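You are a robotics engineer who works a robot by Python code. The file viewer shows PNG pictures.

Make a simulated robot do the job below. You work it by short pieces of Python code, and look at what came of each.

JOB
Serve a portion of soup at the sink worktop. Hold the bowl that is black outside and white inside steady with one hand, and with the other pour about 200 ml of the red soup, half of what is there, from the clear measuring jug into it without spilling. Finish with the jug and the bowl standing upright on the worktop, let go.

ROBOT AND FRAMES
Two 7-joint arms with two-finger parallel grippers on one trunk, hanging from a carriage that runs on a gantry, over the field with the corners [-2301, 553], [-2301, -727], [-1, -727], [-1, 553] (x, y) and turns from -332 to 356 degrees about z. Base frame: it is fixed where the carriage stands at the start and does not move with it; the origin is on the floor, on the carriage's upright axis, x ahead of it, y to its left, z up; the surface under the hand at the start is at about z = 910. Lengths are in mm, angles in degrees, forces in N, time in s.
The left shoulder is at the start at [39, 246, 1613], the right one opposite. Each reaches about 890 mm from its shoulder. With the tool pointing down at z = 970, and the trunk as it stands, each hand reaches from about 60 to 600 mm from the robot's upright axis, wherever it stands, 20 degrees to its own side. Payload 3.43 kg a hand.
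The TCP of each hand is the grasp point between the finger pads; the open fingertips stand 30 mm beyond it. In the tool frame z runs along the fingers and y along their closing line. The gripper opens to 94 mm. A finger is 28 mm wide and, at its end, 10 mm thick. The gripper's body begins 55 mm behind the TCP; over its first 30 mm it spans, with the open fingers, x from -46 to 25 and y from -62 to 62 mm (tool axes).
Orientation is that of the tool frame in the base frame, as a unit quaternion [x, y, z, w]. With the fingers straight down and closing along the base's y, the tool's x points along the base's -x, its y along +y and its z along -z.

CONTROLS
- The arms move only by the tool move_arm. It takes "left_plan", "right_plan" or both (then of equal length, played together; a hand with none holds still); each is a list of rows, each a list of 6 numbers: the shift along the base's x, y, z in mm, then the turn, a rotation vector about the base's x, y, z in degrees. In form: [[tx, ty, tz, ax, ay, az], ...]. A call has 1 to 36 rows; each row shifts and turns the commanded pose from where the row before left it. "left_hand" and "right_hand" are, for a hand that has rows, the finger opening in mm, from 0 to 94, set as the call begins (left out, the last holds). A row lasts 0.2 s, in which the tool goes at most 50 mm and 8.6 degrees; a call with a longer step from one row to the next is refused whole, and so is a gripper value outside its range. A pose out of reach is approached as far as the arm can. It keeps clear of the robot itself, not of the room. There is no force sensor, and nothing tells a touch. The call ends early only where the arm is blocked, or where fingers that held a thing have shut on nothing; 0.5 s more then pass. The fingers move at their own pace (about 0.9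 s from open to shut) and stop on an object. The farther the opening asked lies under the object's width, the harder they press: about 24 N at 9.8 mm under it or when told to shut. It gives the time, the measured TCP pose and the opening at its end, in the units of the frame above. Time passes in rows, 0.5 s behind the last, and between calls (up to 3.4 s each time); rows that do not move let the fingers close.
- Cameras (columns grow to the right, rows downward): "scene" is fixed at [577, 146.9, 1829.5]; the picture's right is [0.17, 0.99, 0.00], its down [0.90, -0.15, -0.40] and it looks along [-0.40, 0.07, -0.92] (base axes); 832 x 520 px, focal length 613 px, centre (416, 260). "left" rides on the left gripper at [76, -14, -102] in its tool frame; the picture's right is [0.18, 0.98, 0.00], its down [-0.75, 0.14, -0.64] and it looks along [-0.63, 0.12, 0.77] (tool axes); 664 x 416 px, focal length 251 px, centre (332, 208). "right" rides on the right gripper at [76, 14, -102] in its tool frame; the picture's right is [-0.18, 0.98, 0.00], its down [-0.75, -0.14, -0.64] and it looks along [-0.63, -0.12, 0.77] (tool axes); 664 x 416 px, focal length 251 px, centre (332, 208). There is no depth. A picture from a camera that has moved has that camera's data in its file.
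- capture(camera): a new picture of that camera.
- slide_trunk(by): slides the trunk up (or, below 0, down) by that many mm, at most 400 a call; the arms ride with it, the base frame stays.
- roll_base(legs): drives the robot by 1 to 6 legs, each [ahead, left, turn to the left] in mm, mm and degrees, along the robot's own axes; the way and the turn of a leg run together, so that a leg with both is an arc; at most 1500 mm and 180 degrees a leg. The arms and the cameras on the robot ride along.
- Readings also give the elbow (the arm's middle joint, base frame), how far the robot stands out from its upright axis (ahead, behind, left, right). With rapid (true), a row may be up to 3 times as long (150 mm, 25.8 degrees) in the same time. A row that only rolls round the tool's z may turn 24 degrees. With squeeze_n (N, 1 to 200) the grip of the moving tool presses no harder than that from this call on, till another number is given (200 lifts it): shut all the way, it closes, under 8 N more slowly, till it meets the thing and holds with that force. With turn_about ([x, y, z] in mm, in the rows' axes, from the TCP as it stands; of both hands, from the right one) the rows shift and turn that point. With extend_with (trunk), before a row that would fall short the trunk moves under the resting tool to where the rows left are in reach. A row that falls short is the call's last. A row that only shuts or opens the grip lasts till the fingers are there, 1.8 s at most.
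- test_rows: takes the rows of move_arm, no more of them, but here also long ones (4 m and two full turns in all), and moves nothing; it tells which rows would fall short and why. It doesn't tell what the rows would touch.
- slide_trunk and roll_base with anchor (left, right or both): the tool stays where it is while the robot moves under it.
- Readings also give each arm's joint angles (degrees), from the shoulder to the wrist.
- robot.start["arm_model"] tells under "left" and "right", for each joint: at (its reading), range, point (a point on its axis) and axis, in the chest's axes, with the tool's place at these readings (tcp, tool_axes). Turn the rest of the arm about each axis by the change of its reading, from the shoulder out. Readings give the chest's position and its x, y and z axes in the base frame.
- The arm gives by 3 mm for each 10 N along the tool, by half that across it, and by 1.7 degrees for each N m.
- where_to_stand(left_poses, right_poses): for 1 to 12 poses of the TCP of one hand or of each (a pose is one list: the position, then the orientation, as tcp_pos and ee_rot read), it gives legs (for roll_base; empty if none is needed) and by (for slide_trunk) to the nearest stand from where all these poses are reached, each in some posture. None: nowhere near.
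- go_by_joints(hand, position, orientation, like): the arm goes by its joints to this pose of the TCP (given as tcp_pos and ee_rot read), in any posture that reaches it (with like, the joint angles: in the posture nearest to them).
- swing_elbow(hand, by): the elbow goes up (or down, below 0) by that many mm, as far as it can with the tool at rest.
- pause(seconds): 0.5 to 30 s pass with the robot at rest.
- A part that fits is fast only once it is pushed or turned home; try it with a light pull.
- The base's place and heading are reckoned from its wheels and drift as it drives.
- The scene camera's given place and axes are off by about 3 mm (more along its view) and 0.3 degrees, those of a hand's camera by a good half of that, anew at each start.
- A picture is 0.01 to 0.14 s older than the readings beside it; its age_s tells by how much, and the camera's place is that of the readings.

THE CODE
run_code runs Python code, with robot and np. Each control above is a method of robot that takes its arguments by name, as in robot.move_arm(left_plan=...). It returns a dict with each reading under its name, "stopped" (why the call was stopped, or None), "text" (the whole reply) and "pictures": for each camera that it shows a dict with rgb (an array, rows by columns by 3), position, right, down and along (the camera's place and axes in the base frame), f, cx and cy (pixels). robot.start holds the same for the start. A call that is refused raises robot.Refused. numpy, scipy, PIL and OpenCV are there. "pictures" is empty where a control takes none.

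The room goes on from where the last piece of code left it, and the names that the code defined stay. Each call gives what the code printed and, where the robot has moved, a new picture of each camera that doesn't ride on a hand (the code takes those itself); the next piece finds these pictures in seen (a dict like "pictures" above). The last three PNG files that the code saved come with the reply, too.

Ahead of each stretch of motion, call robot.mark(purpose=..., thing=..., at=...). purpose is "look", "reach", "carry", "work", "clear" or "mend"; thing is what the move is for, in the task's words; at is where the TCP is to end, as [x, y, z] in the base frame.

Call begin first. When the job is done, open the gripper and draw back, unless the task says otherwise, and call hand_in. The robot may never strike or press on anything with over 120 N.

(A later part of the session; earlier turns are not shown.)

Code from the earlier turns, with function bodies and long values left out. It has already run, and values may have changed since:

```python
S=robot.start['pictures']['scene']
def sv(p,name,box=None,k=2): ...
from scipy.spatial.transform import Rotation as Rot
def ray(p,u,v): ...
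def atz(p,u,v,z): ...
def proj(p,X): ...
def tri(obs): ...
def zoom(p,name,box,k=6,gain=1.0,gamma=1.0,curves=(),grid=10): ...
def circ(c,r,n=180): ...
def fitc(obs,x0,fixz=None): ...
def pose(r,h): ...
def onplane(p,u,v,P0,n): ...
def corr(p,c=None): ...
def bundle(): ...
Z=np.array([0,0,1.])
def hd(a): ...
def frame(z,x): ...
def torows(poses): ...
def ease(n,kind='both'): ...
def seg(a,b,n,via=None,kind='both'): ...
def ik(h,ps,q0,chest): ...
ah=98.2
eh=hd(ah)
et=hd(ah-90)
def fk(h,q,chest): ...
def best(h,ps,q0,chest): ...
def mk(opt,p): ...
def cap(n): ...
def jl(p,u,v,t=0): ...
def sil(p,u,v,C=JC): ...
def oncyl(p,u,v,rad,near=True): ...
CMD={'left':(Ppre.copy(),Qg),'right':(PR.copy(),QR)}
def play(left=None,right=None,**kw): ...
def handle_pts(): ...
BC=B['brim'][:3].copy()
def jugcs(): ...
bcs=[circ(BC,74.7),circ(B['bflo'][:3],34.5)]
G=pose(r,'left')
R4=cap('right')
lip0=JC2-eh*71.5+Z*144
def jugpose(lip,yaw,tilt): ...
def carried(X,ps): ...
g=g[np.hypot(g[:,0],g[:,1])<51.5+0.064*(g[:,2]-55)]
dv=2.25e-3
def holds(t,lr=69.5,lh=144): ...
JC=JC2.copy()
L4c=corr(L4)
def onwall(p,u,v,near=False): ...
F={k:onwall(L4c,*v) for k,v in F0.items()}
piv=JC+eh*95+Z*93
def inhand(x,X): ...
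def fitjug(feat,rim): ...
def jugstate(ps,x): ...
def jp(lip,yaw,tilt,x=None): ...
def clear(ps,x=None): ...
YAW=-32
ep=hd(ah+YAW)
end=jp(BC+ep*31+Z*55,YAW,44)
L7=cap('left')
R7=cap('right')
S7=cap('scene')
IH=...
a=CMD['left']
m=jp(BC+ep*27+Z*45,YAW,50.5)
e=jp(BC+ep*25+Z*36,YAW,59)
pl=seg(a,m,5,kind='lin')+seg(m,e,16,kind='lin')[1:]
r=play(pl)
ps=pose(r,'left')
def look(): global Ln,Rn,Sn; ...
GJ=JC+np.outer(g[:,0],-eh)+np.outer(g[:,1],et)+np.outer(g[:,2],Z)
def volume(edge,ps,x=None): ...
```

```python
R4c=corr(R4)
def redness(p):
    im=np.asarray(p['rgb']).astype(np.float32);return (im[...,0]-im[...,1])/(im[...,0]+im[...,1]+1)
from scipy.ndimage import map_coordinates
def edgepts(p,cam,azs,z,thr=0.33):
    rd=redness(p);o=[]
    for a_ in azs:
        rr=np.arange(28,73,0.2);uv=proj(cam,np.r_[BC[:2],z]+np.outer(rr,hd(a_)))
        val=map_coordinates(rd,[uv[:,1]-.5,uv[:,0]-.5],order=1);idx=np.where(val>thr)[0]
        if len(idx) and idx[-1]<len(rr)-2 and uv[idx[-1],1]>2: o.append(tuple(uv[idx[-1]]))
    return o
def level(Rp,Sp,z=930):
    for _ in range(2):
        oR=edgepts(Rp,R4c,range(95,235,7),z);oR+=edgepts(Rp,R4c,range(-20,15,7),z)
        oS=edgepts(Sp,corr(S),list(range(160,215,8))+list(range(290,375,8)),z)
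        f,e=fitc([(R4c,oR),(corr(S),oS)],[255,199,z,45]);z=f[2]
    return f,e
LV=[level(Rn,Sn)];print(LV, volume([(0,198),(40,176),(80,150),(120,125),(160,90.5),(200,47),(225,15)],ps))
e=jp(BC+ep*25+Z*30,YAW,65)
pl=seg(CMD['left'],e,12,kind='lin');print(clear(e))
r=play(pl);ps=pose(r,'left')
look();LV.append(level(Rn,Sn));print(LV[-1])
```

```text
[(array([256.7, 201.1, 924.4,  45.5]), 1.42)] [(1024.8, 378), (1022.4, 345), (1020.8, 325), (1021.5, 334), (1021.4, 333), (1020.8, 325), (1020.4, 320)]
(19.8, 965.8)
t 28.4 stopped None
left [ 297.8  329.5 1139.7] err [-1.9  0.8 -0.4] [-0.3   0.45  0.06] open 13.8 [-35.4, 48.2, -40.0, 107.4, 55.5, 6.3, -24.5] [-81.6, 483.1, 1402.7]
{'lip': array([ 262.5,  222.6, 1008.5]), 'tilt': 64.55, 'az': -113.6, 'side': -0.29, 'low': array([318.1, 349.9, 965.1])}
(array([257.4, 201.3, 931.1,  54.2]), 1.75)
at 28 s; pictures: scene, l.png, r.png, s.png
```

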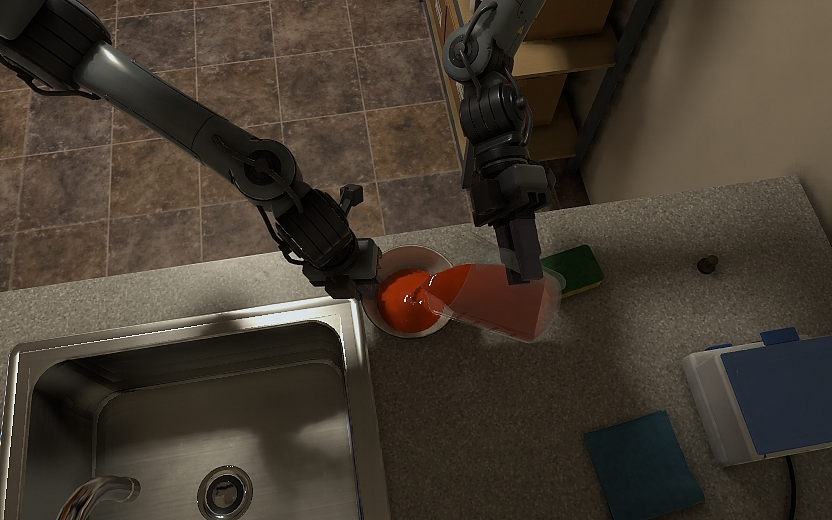

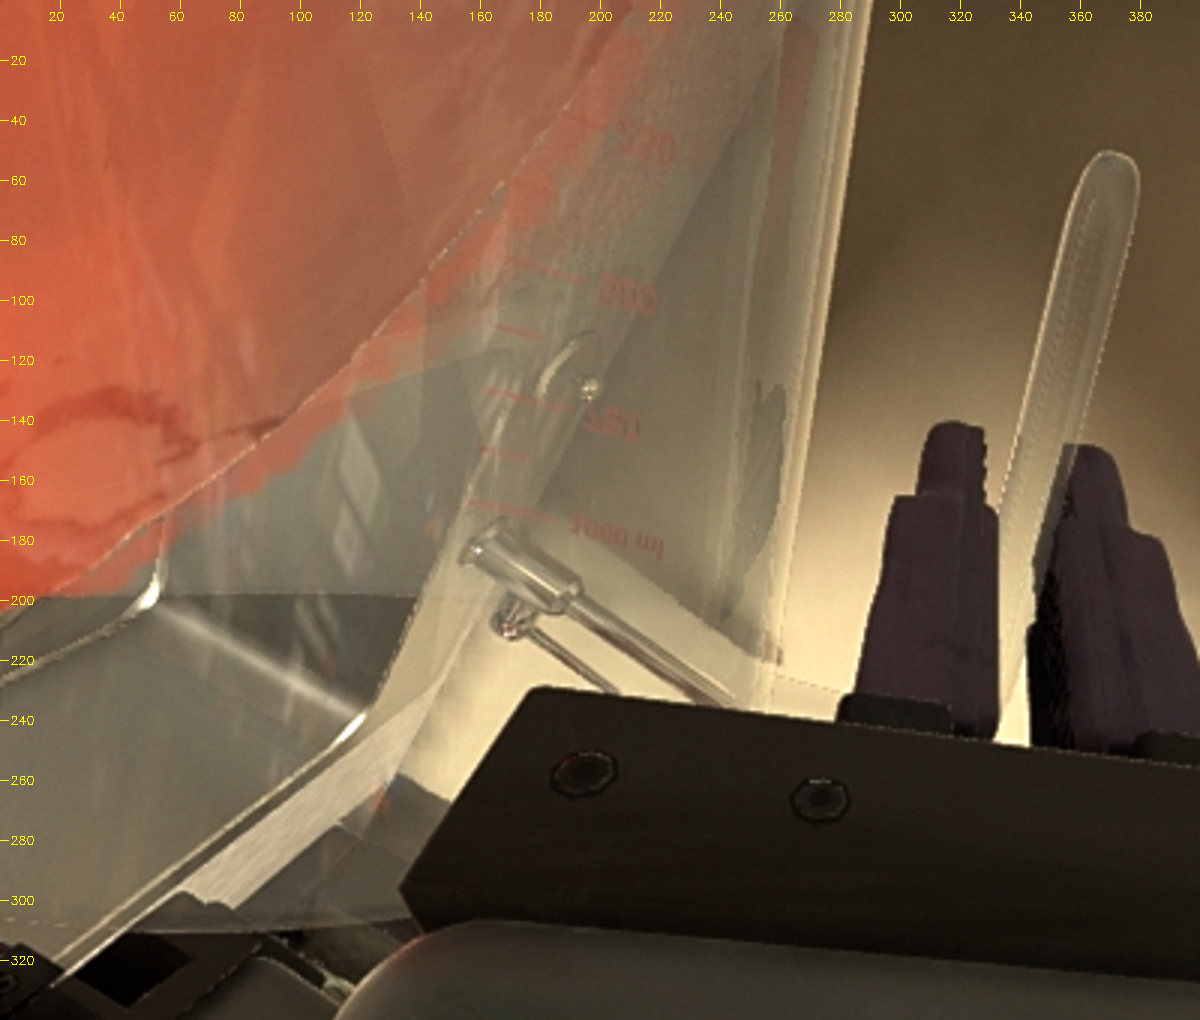

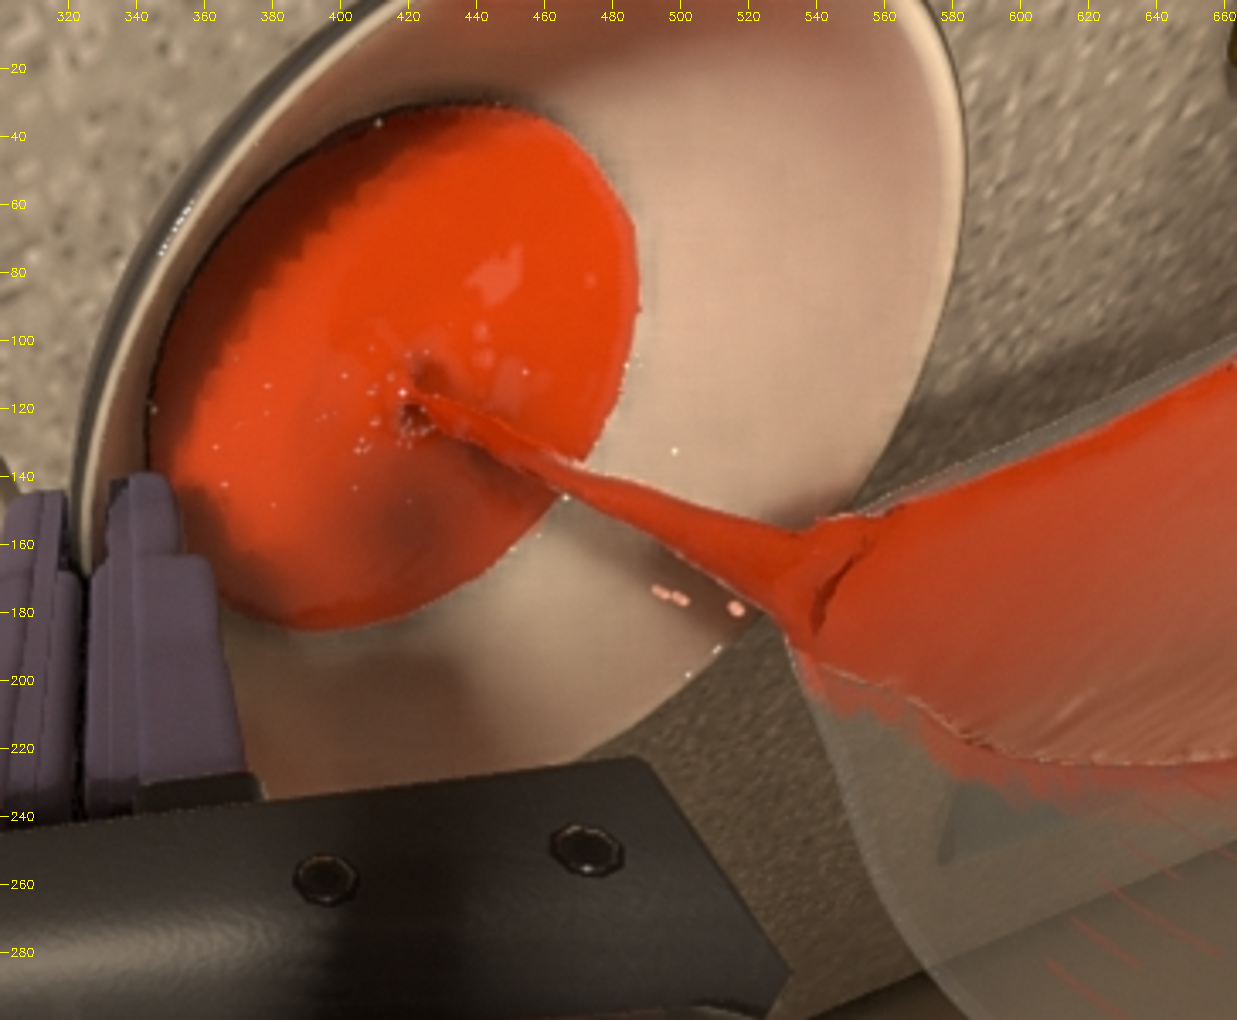

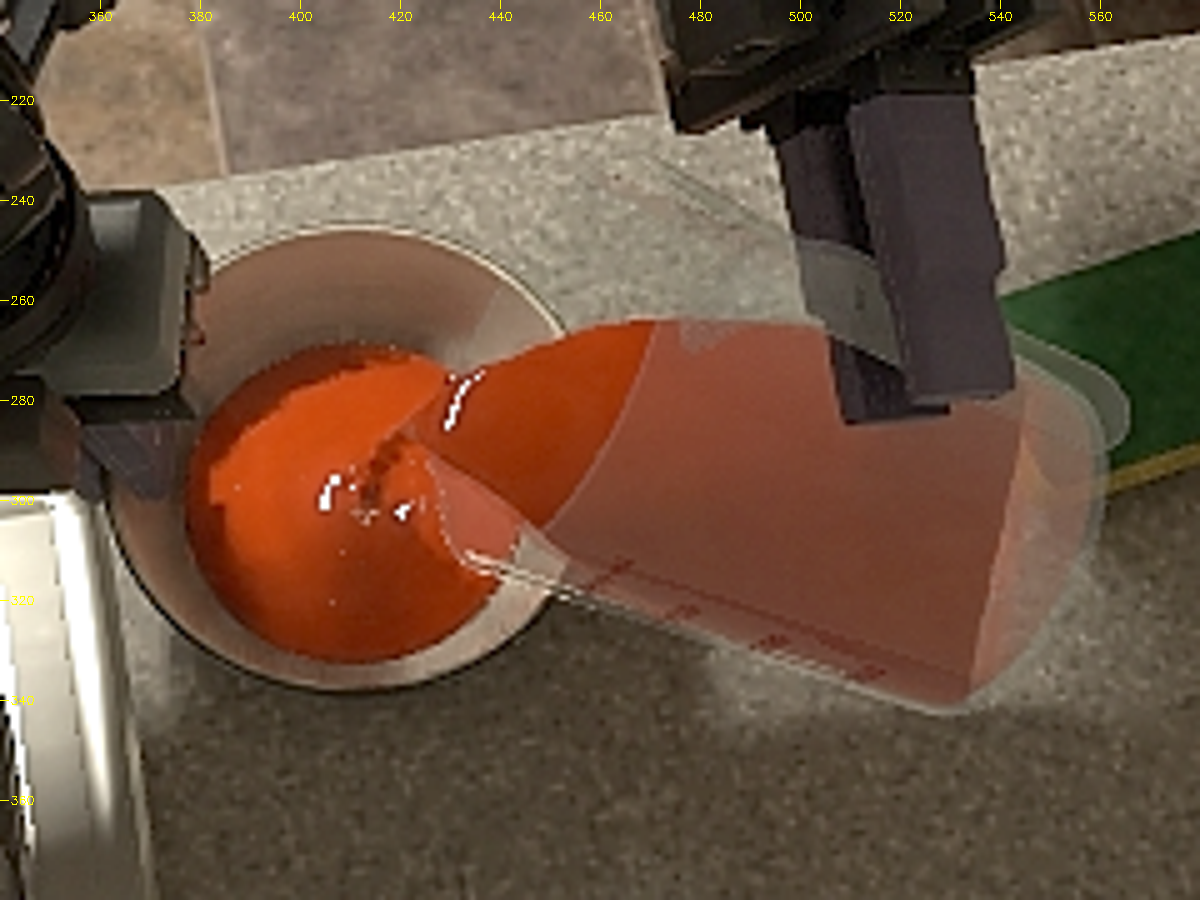

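```python
print(volume([(0,207),(40,181),(80,152),(120,116.5),(160,70.5),(200,19)],ps))
def edgepts(p,cam,azs,z):
    rd=redness(p);o=[]
    for a_ in azs:
        rr=np.arange(36,71,0.2);uv=proj(cam,np.r_[BC[:2],z]+np.outer(rr,hd(a_)))
        val=map_coordinates(rd,[uv[:,1]-.5,uv[:,0]-.5],order=1,mode='nearest');w=6
        d=val[:-2*w]-val[2*w:];i=int(np.argmax(d))
        if d[i]>0.12 and uv[i+w,1]>2: o.append(tuple(uv[i+w]))
    return o
def level(Rp,Sp,z=935):
    for _ in range(2):
        oR=edgepts(Rp,R4c,list(range(95,200,7))+list(range(-30,25,7)),z)
        oS=edgepts(Sp,corr(S),list(range(160,225,8))+list(range(275,375,8)),z)
        f,e=fitc([(R4c,oR),(corr(S),oS)],[255,199,z,45]);z=f[2]
    return f,e,fitc([(R4c,oR)],f,fixz=z),fitc([(corr(S),oS)],f,fixz=z)
print(level(Rn,Sn))
Rprev,Sprev=Rn,Sn
look();print(level(Rn,Sn))
```

```text
[(1021.5, 289), (1019.2, 260), (1018.6, 252), (1018.6, 253), (1018.2, 248), (1018.8, 255)]
(array([256.1, 200.5, 934. ,  53. ]), 0.76, (array([256.2, 201.4, 934. ,  52.6]), 0.71), (array([255.9, 198.7, 934. ,  52.8]), 0.23))
{'lip': array([ 262.5,  222.6, 1008.5]), 'tilt': 64.55, 'az': -113.6, 'side': -0.29, 'low': array([318.1, 349.9, 965.1])}
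(array([255.9, 199.3, 940.3,  57.8]), 1.3, (array([255.9, 200.3, 940.3,  57.3]), 0.6), (array([255.6, 197.5, 940.3,  57.7]), 1.53))
at 32 s; pictures: l.png, r.png, s.png
```

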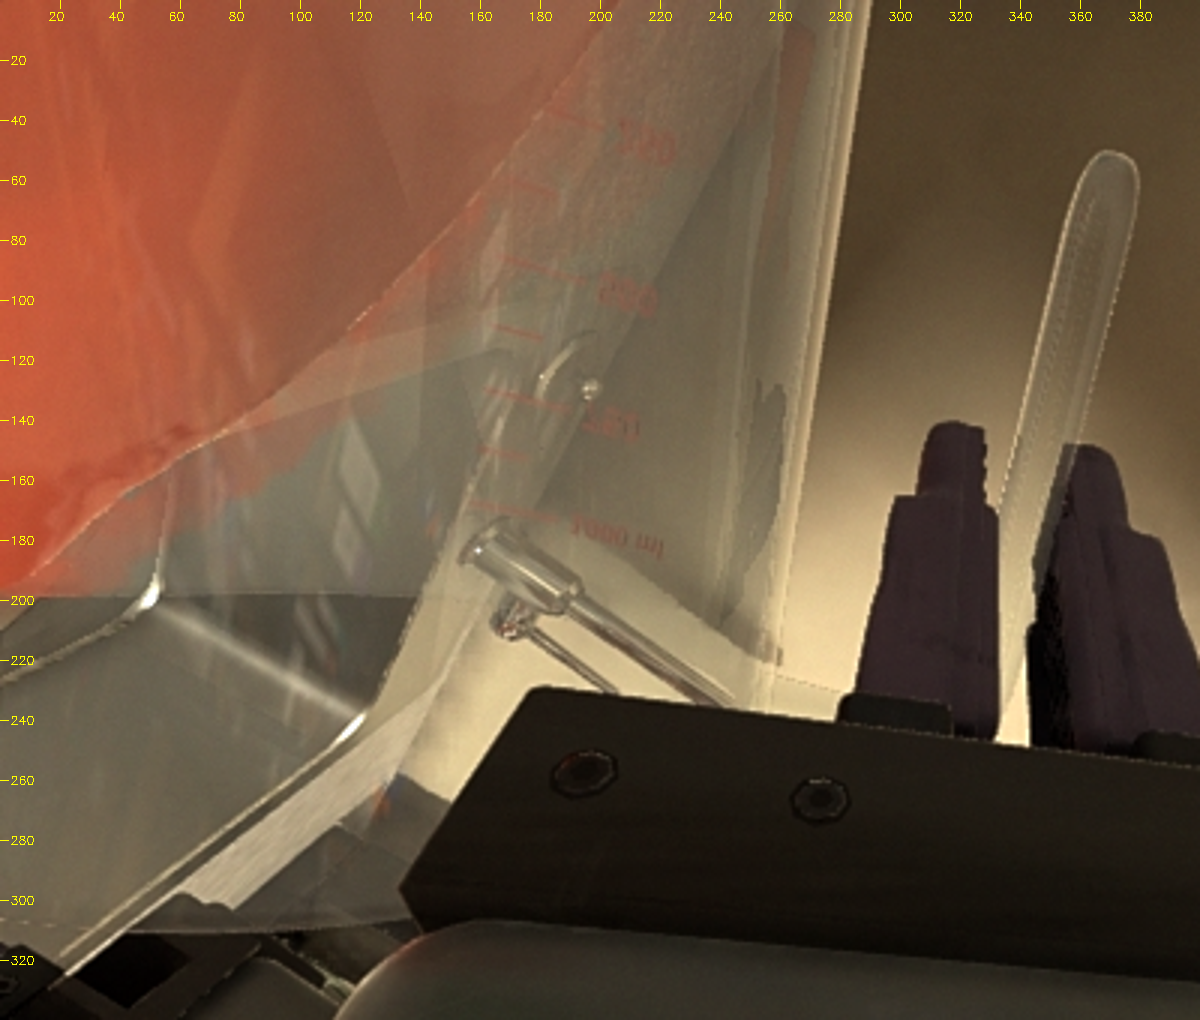

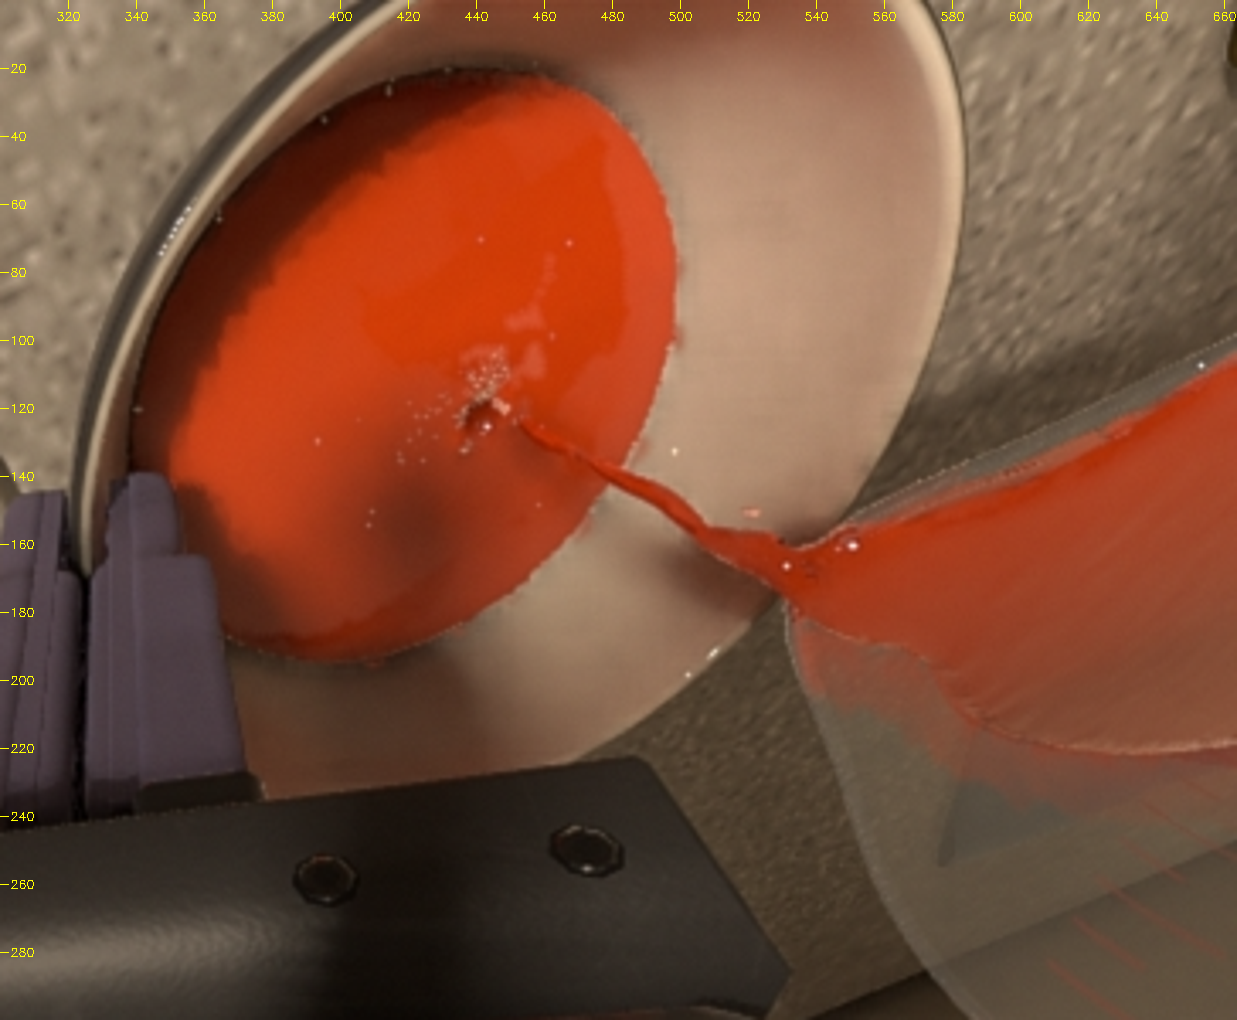

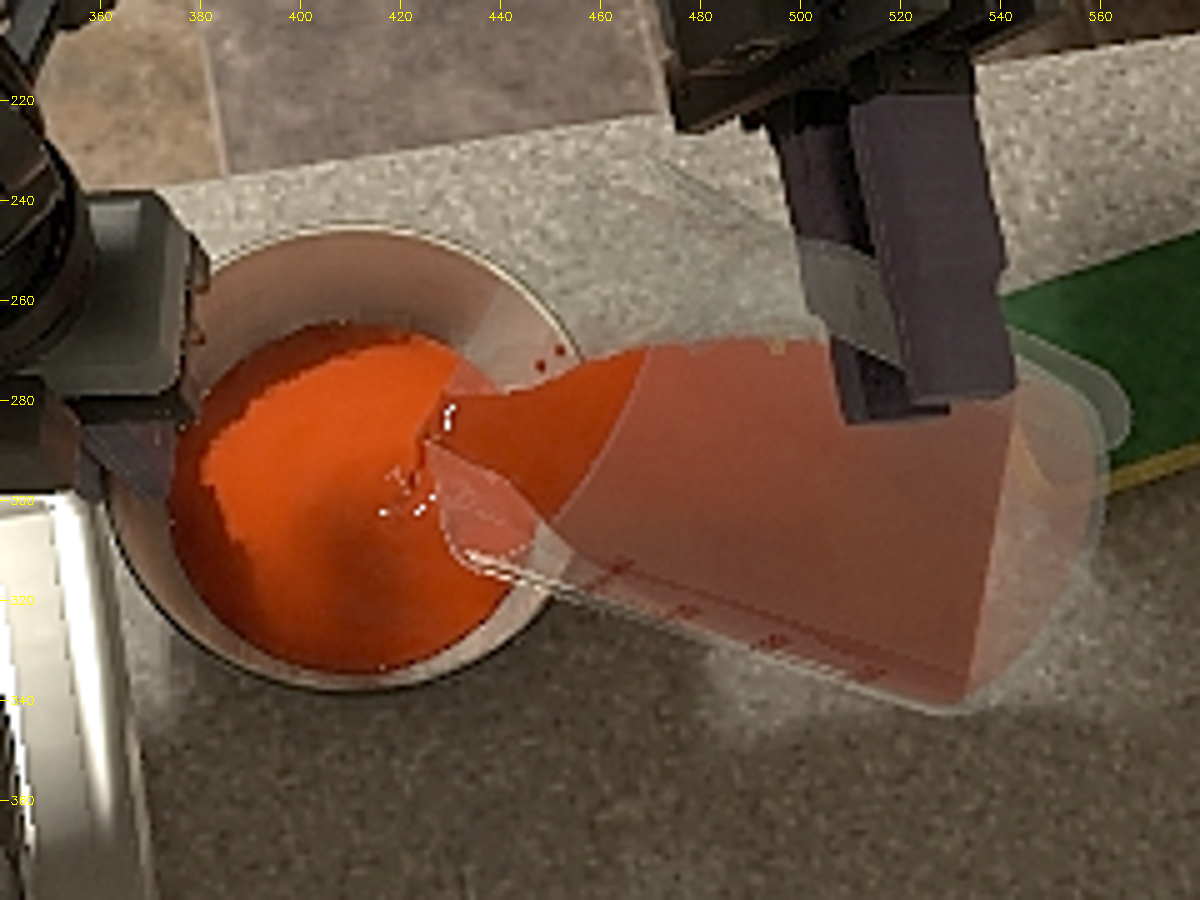

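```python
print(volume([(10,192),(40,165.5),(80,139),(120,106),(160,63),(195,17)],ps))
Ln=cap('left');Rn=cap('right');Sn=cap('scene')
print(level(Rn,Sn))
def outline(V,ps,x):
    zs=np.sort(carried(inhand(x,GJ),ps)[:,2]);z=zs[int(V/dv)];o=[]
    lo=carried(inhand(x,circ(JC+Z*3.5,48.2,240)),ps);hi=carried(inhand(x,circ(JC+Z*144,57.2,240)),ps)
    t=(z-lo[:,2])/(hi[:,2]-lo[:,2]);ok=(t>=0)&(t<=1);o=(lo+(hi-lo)*t[:,None])[ok]
    i=np.where(np.sign(t)!=np.sign(np.roll(t,1)))[0]
    if len(i)==2:o=np.r_[o,np.linspace(lo[i[0]],lo[i[1]],30)]
    return o
cs=[carried(inhand(IH,c),ps) for c in (jugcs()[0],jugcs()[2],lip0[None],np.array(list(F.values())))]+[outline(190,ps,IH),outline(240,ps,IH)]
zoom(corr(Sn),'s.png',(410,220,580,355),7.5,1.4,0.8,cs,grid=10)
Rq=dict(R4c);Rq['rgb']=Rn['rgb']
zoom(Rq,'r.png',(300,0,664,330),3.4,1.0,1,cs+bcs,grid=20)
zoom(Ln,'l.png',(0,0,300,220),4,1.6,1.2,grid=20)
```

```text
[(1019.1, 258), (1016.0, 222), (1015.5, 217), (1015.9, 222), (1016.2, 225), (1016.3, 225)]
(array([256.5, 199.7, 940.7,  59.2]), 1.98, (array([256.5, 200.7, 940.7,  58.9]), 0.85), (array([256.4, 194.7, 940.7,  57.4]), 2.26))
at 35 s; pictures: s.png, r.png, l.png
```

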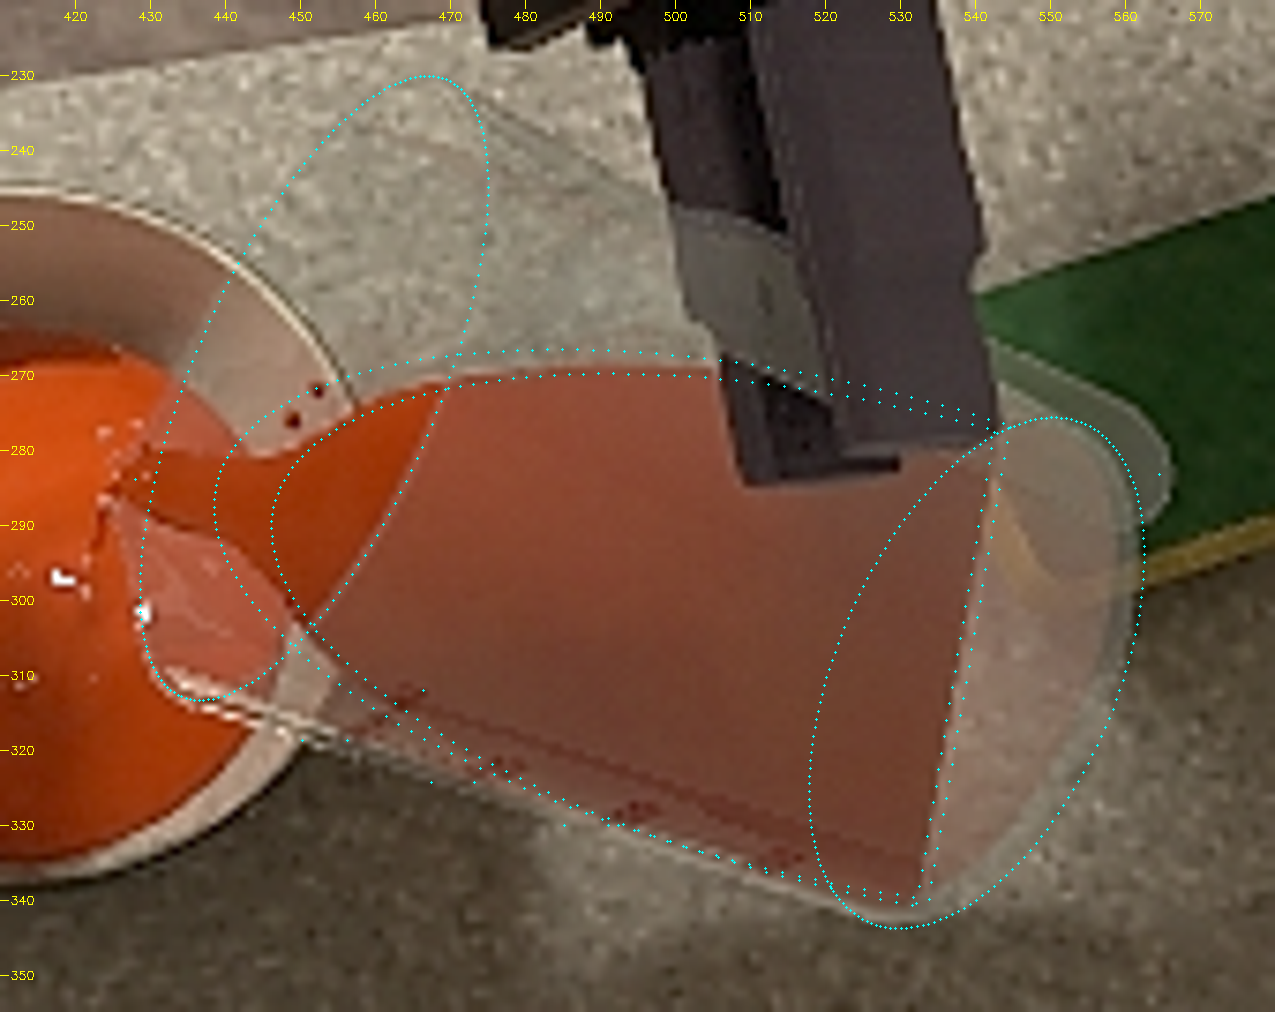

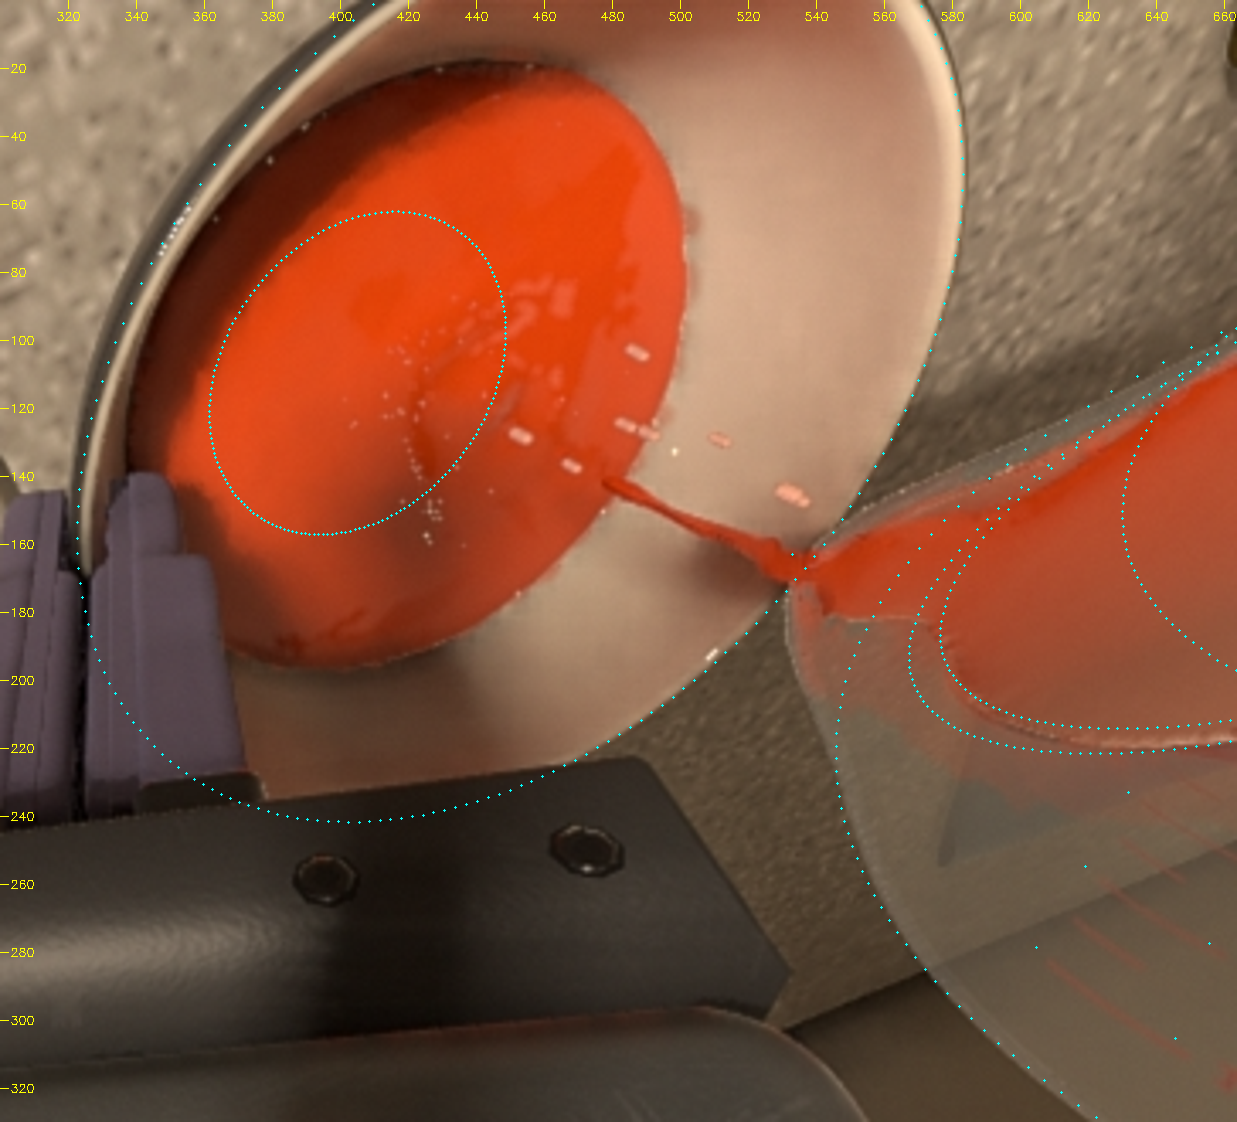

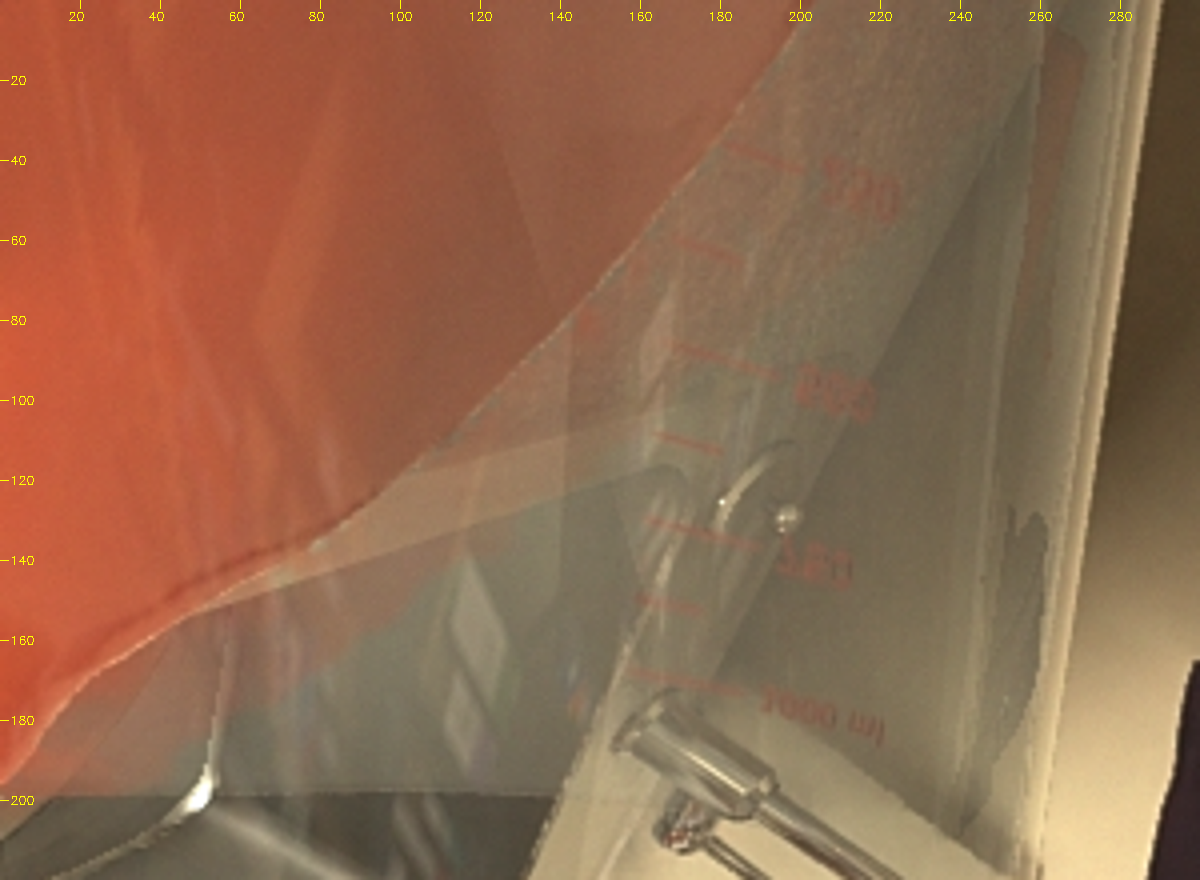

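```python
s=ease(11);pl=[CMD['left']]
for t in s[1:]:
    tl=65-27*t;pl.append(jp(BC+ep*(25+6*t)+Z*(30+22*t+13*t*t),YAW,tl))
print([clear(p) for p in pl]);assert min(clear(p)[0] for p in pl)>12
robot.mark(purpose='work',thing='red soup',at=[float(v) for v in pl[-1][0]])
r=play(pl);ps=pose(r,'left')
look();print(level(Rn,Sn,941))
```

```text
[(19.8, 965.8), (19.7, 964.6), (19.5, 961.6), (19.5, 957.4), (19.6, 953.5), (19.8, 950.2), (20.1, 947.4), (20.5, 945.2), (20.8, 943.6), (21.0, 942.6), (21.2, 942.3), (21.2, 942.2)]
t 38.0 stopped None
left [ 321.3  379.4 1111. ] err [-0.1  1.4  0.7] [ 0.09 -0.14 -0.24] open 13.4 [-34.6, 57.4, -34.7, 102.9, 41.6, 4.1, 11.8] [-50.7, 522.4, 1437.3]
{'lip': array([ 267.2,  229.8, 1043.4]), 'tilt': 38.14, 'az': -114.2, 'side': 0.09, 'low': array([310. , 325.7, 942.7])}
(array([255.6, 199.4, 943.9,  60. ]), 1.02, (array([255.7, 200.2, 943.9,  59.8]), 0.4), (array([255.4, 197.3, 943.9,  59.6]), 1.2))
at 38 s; pictures: scene, l.png, r.png, s.png
```

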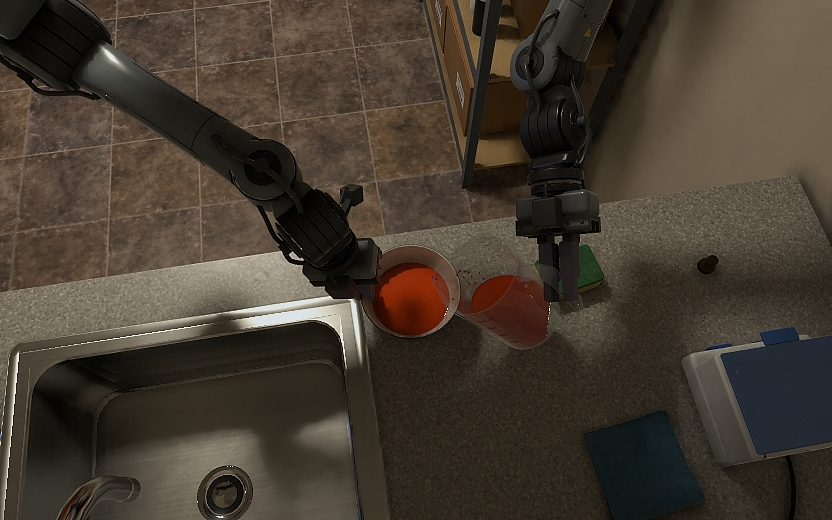

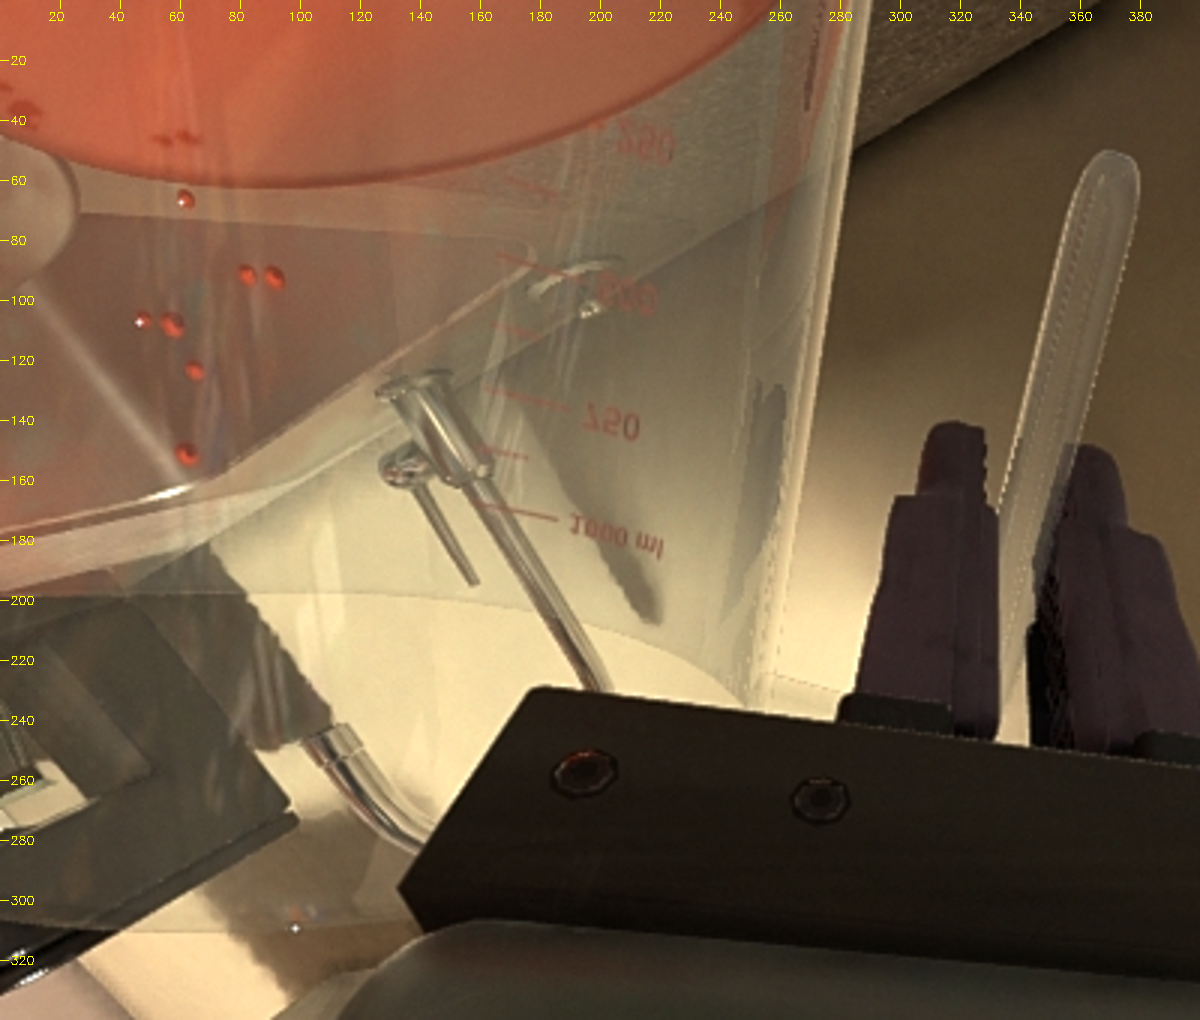

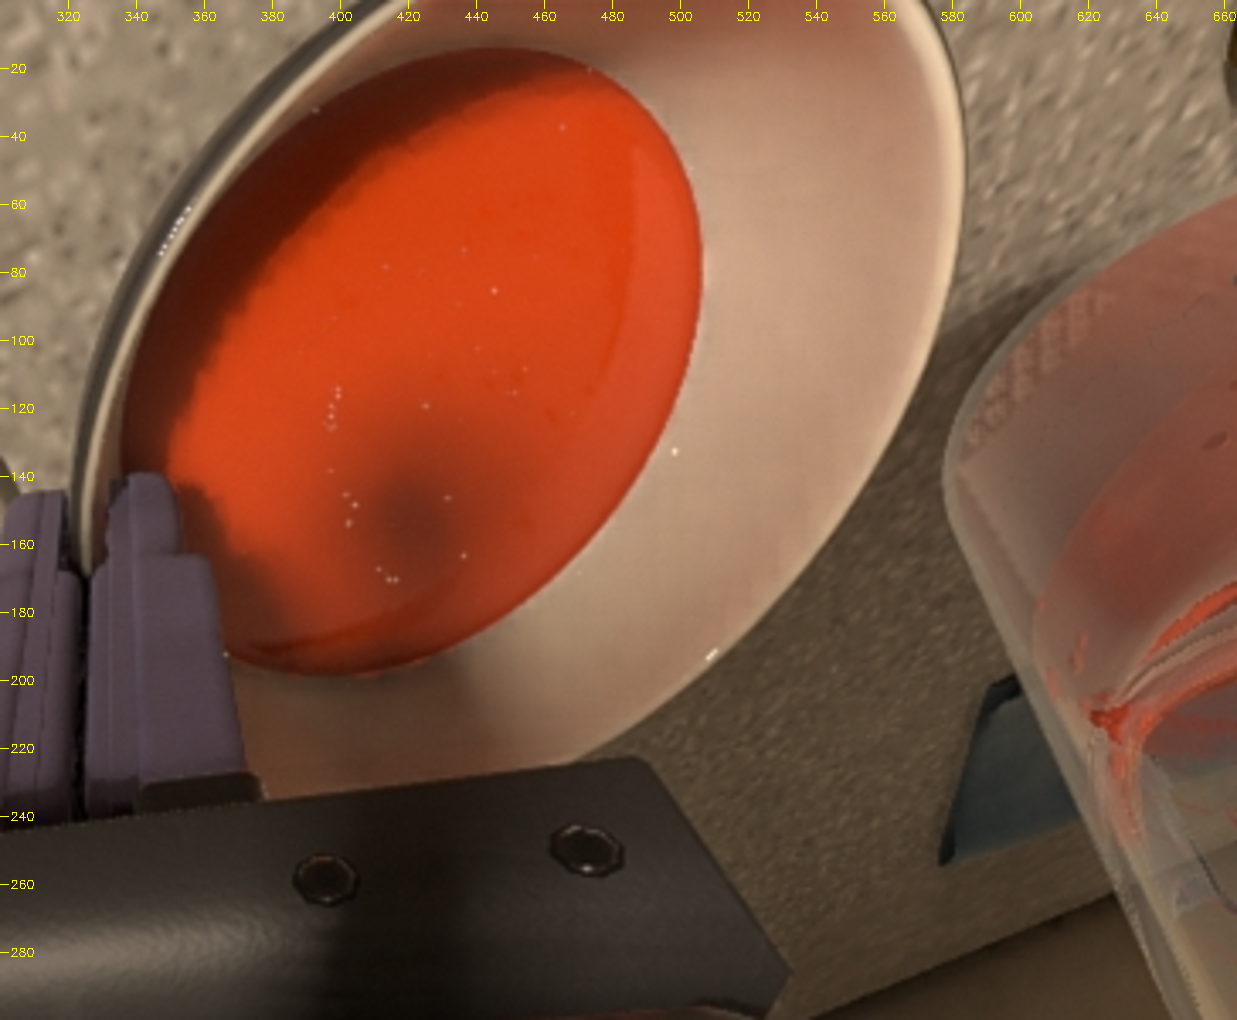

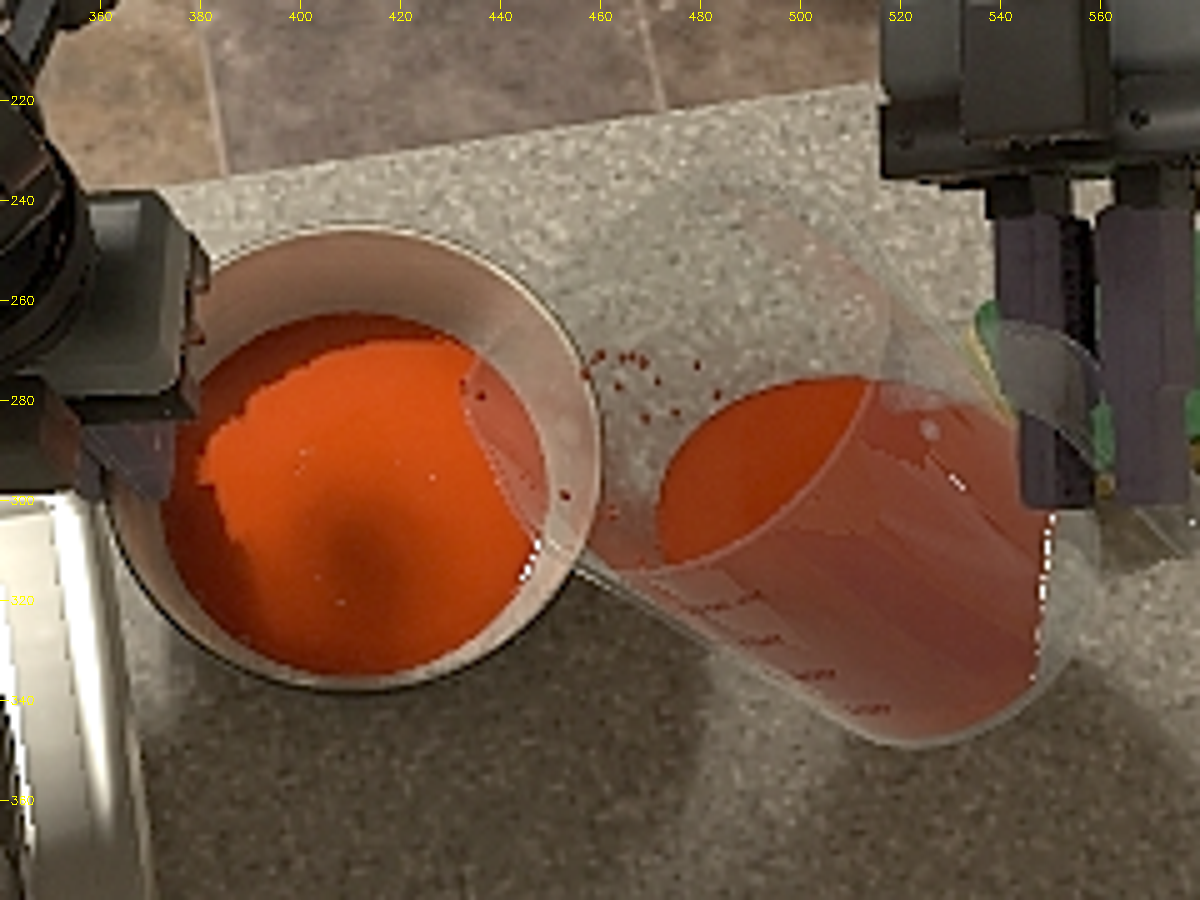

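```python
IH=fitjug({'500a':(165.5,84.5),'750b':(189.5,136.2),'1000b':(186,173.3),'ml':(220,183.3),'hend':(371,50.3)},
 [(20,198.5),(110,197.5),(140,198.5),(200,209),(240,229),(20,308),(70,311),(120,308.5)])
v=volume([(20,52.5),(60,62),(100,63),(140,59.5),(180,49.5),(220,30),(250,5)],ps);print(v)
assert 180<np.mean([a[1] for a in v])<222
end=jp(lip0+Z*14,0,0)
pl=seg(CMD['left'],end,14,via=[CMD['left'][0]*0.6+end[0]*0.4+Z*25+ep*16,end[0]+Z*45])
print([clear(p) for p in pl]);assert min(clear(p)[0] for p in pl)>12
robot.mark(purpose='carry',thing='clear measuring jug',at=[float(v) for v in end[0]-Z*14])
r=play(pl);ps=pose(r,'left')
Ln=cap('left');Rn=cap('right');Sn=cap('scene');print(jugstate(ps,IH))
zoom(Ln,'l.png',(0,0,400,340),3,1.6,1.2,grid=20)
Rq=dict(R4c);Rq['rgb']=Rn['rgb']
zoom(Rq,'r.png',(300,0,664,330),3.4,1.0,1,[carried(inhand(IH,jugcs()[2]),ps)],grid=20)
zoom(Sn,'s.png',(340,220,600,470),4,1.4,0.8,grid=20)
```

```text
in hand [ 0.4   1.12 -0.9   4.07  1.26 -2.61] rms 1.0147403056052393
[(999.9, 228), (1000.9, 238), (1001.3, 242), (1002.1, 249), (1002.5, 253), (1001.6, 245), (999.4, 224)]
Traceback (most recent call last):
  File "code30", line 4, in <module>
    assert 180<np.mean([a[1] for a in v])<222
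           ^^^^^^^^^^^^^^^^^^^^^^^^^^^^^^^^^^
AssertionError
at 38 s; pictures: none, as the robot has not moved
```

```python
Ln=cap('left');Rn=cap('right');Sn=cap('scene')
print(level(Rn,Sn,943))
cs=[carried(inhand(IH,c),ps) for c in (jugcs()[0],jugcs()[2],lip0[None])]+[outline(200,ps,IH),outline(250,ps,IH)]
zoom(corr(Sn),'s.png',(420,225,580,360),8,1.4,0.8,cs,grid=10)
zoom(corr(Ln),'l.png',(0,0,300,220),4,1.6,1.2,cs[3:],grid=20)
ps7=(np.array([318.1,371.3,1116.8]),Rot.from_rotvec(np.radians([-0.18,-0.15,-0.19]))*a[1]) if isinstance(a[1],Rot) else None
IH7=np.array([0.79,1.33,-0.97,4.38,1.12,-2.62])
zoom(corr(S7),'s7.png',(420,225,580,360),8,1.4,0.8,[carried(inhand(IH7,c),ps7) for c in (jugcs()[0],jugcs()[2])]+[outline(350,ps7,IH7),outline(400,ps7,IH7)],grid=10)
```

```text
(array([255.3, 199. , 944.4,  60. ]), 1.36, (array([255.4, 200. , 944.4,  59.6]), 0.43), (array([255. , 196.5, 944.4,  59.7]), 1.64))
at 38 s; pictures: s.png, l.png, s7.png
```

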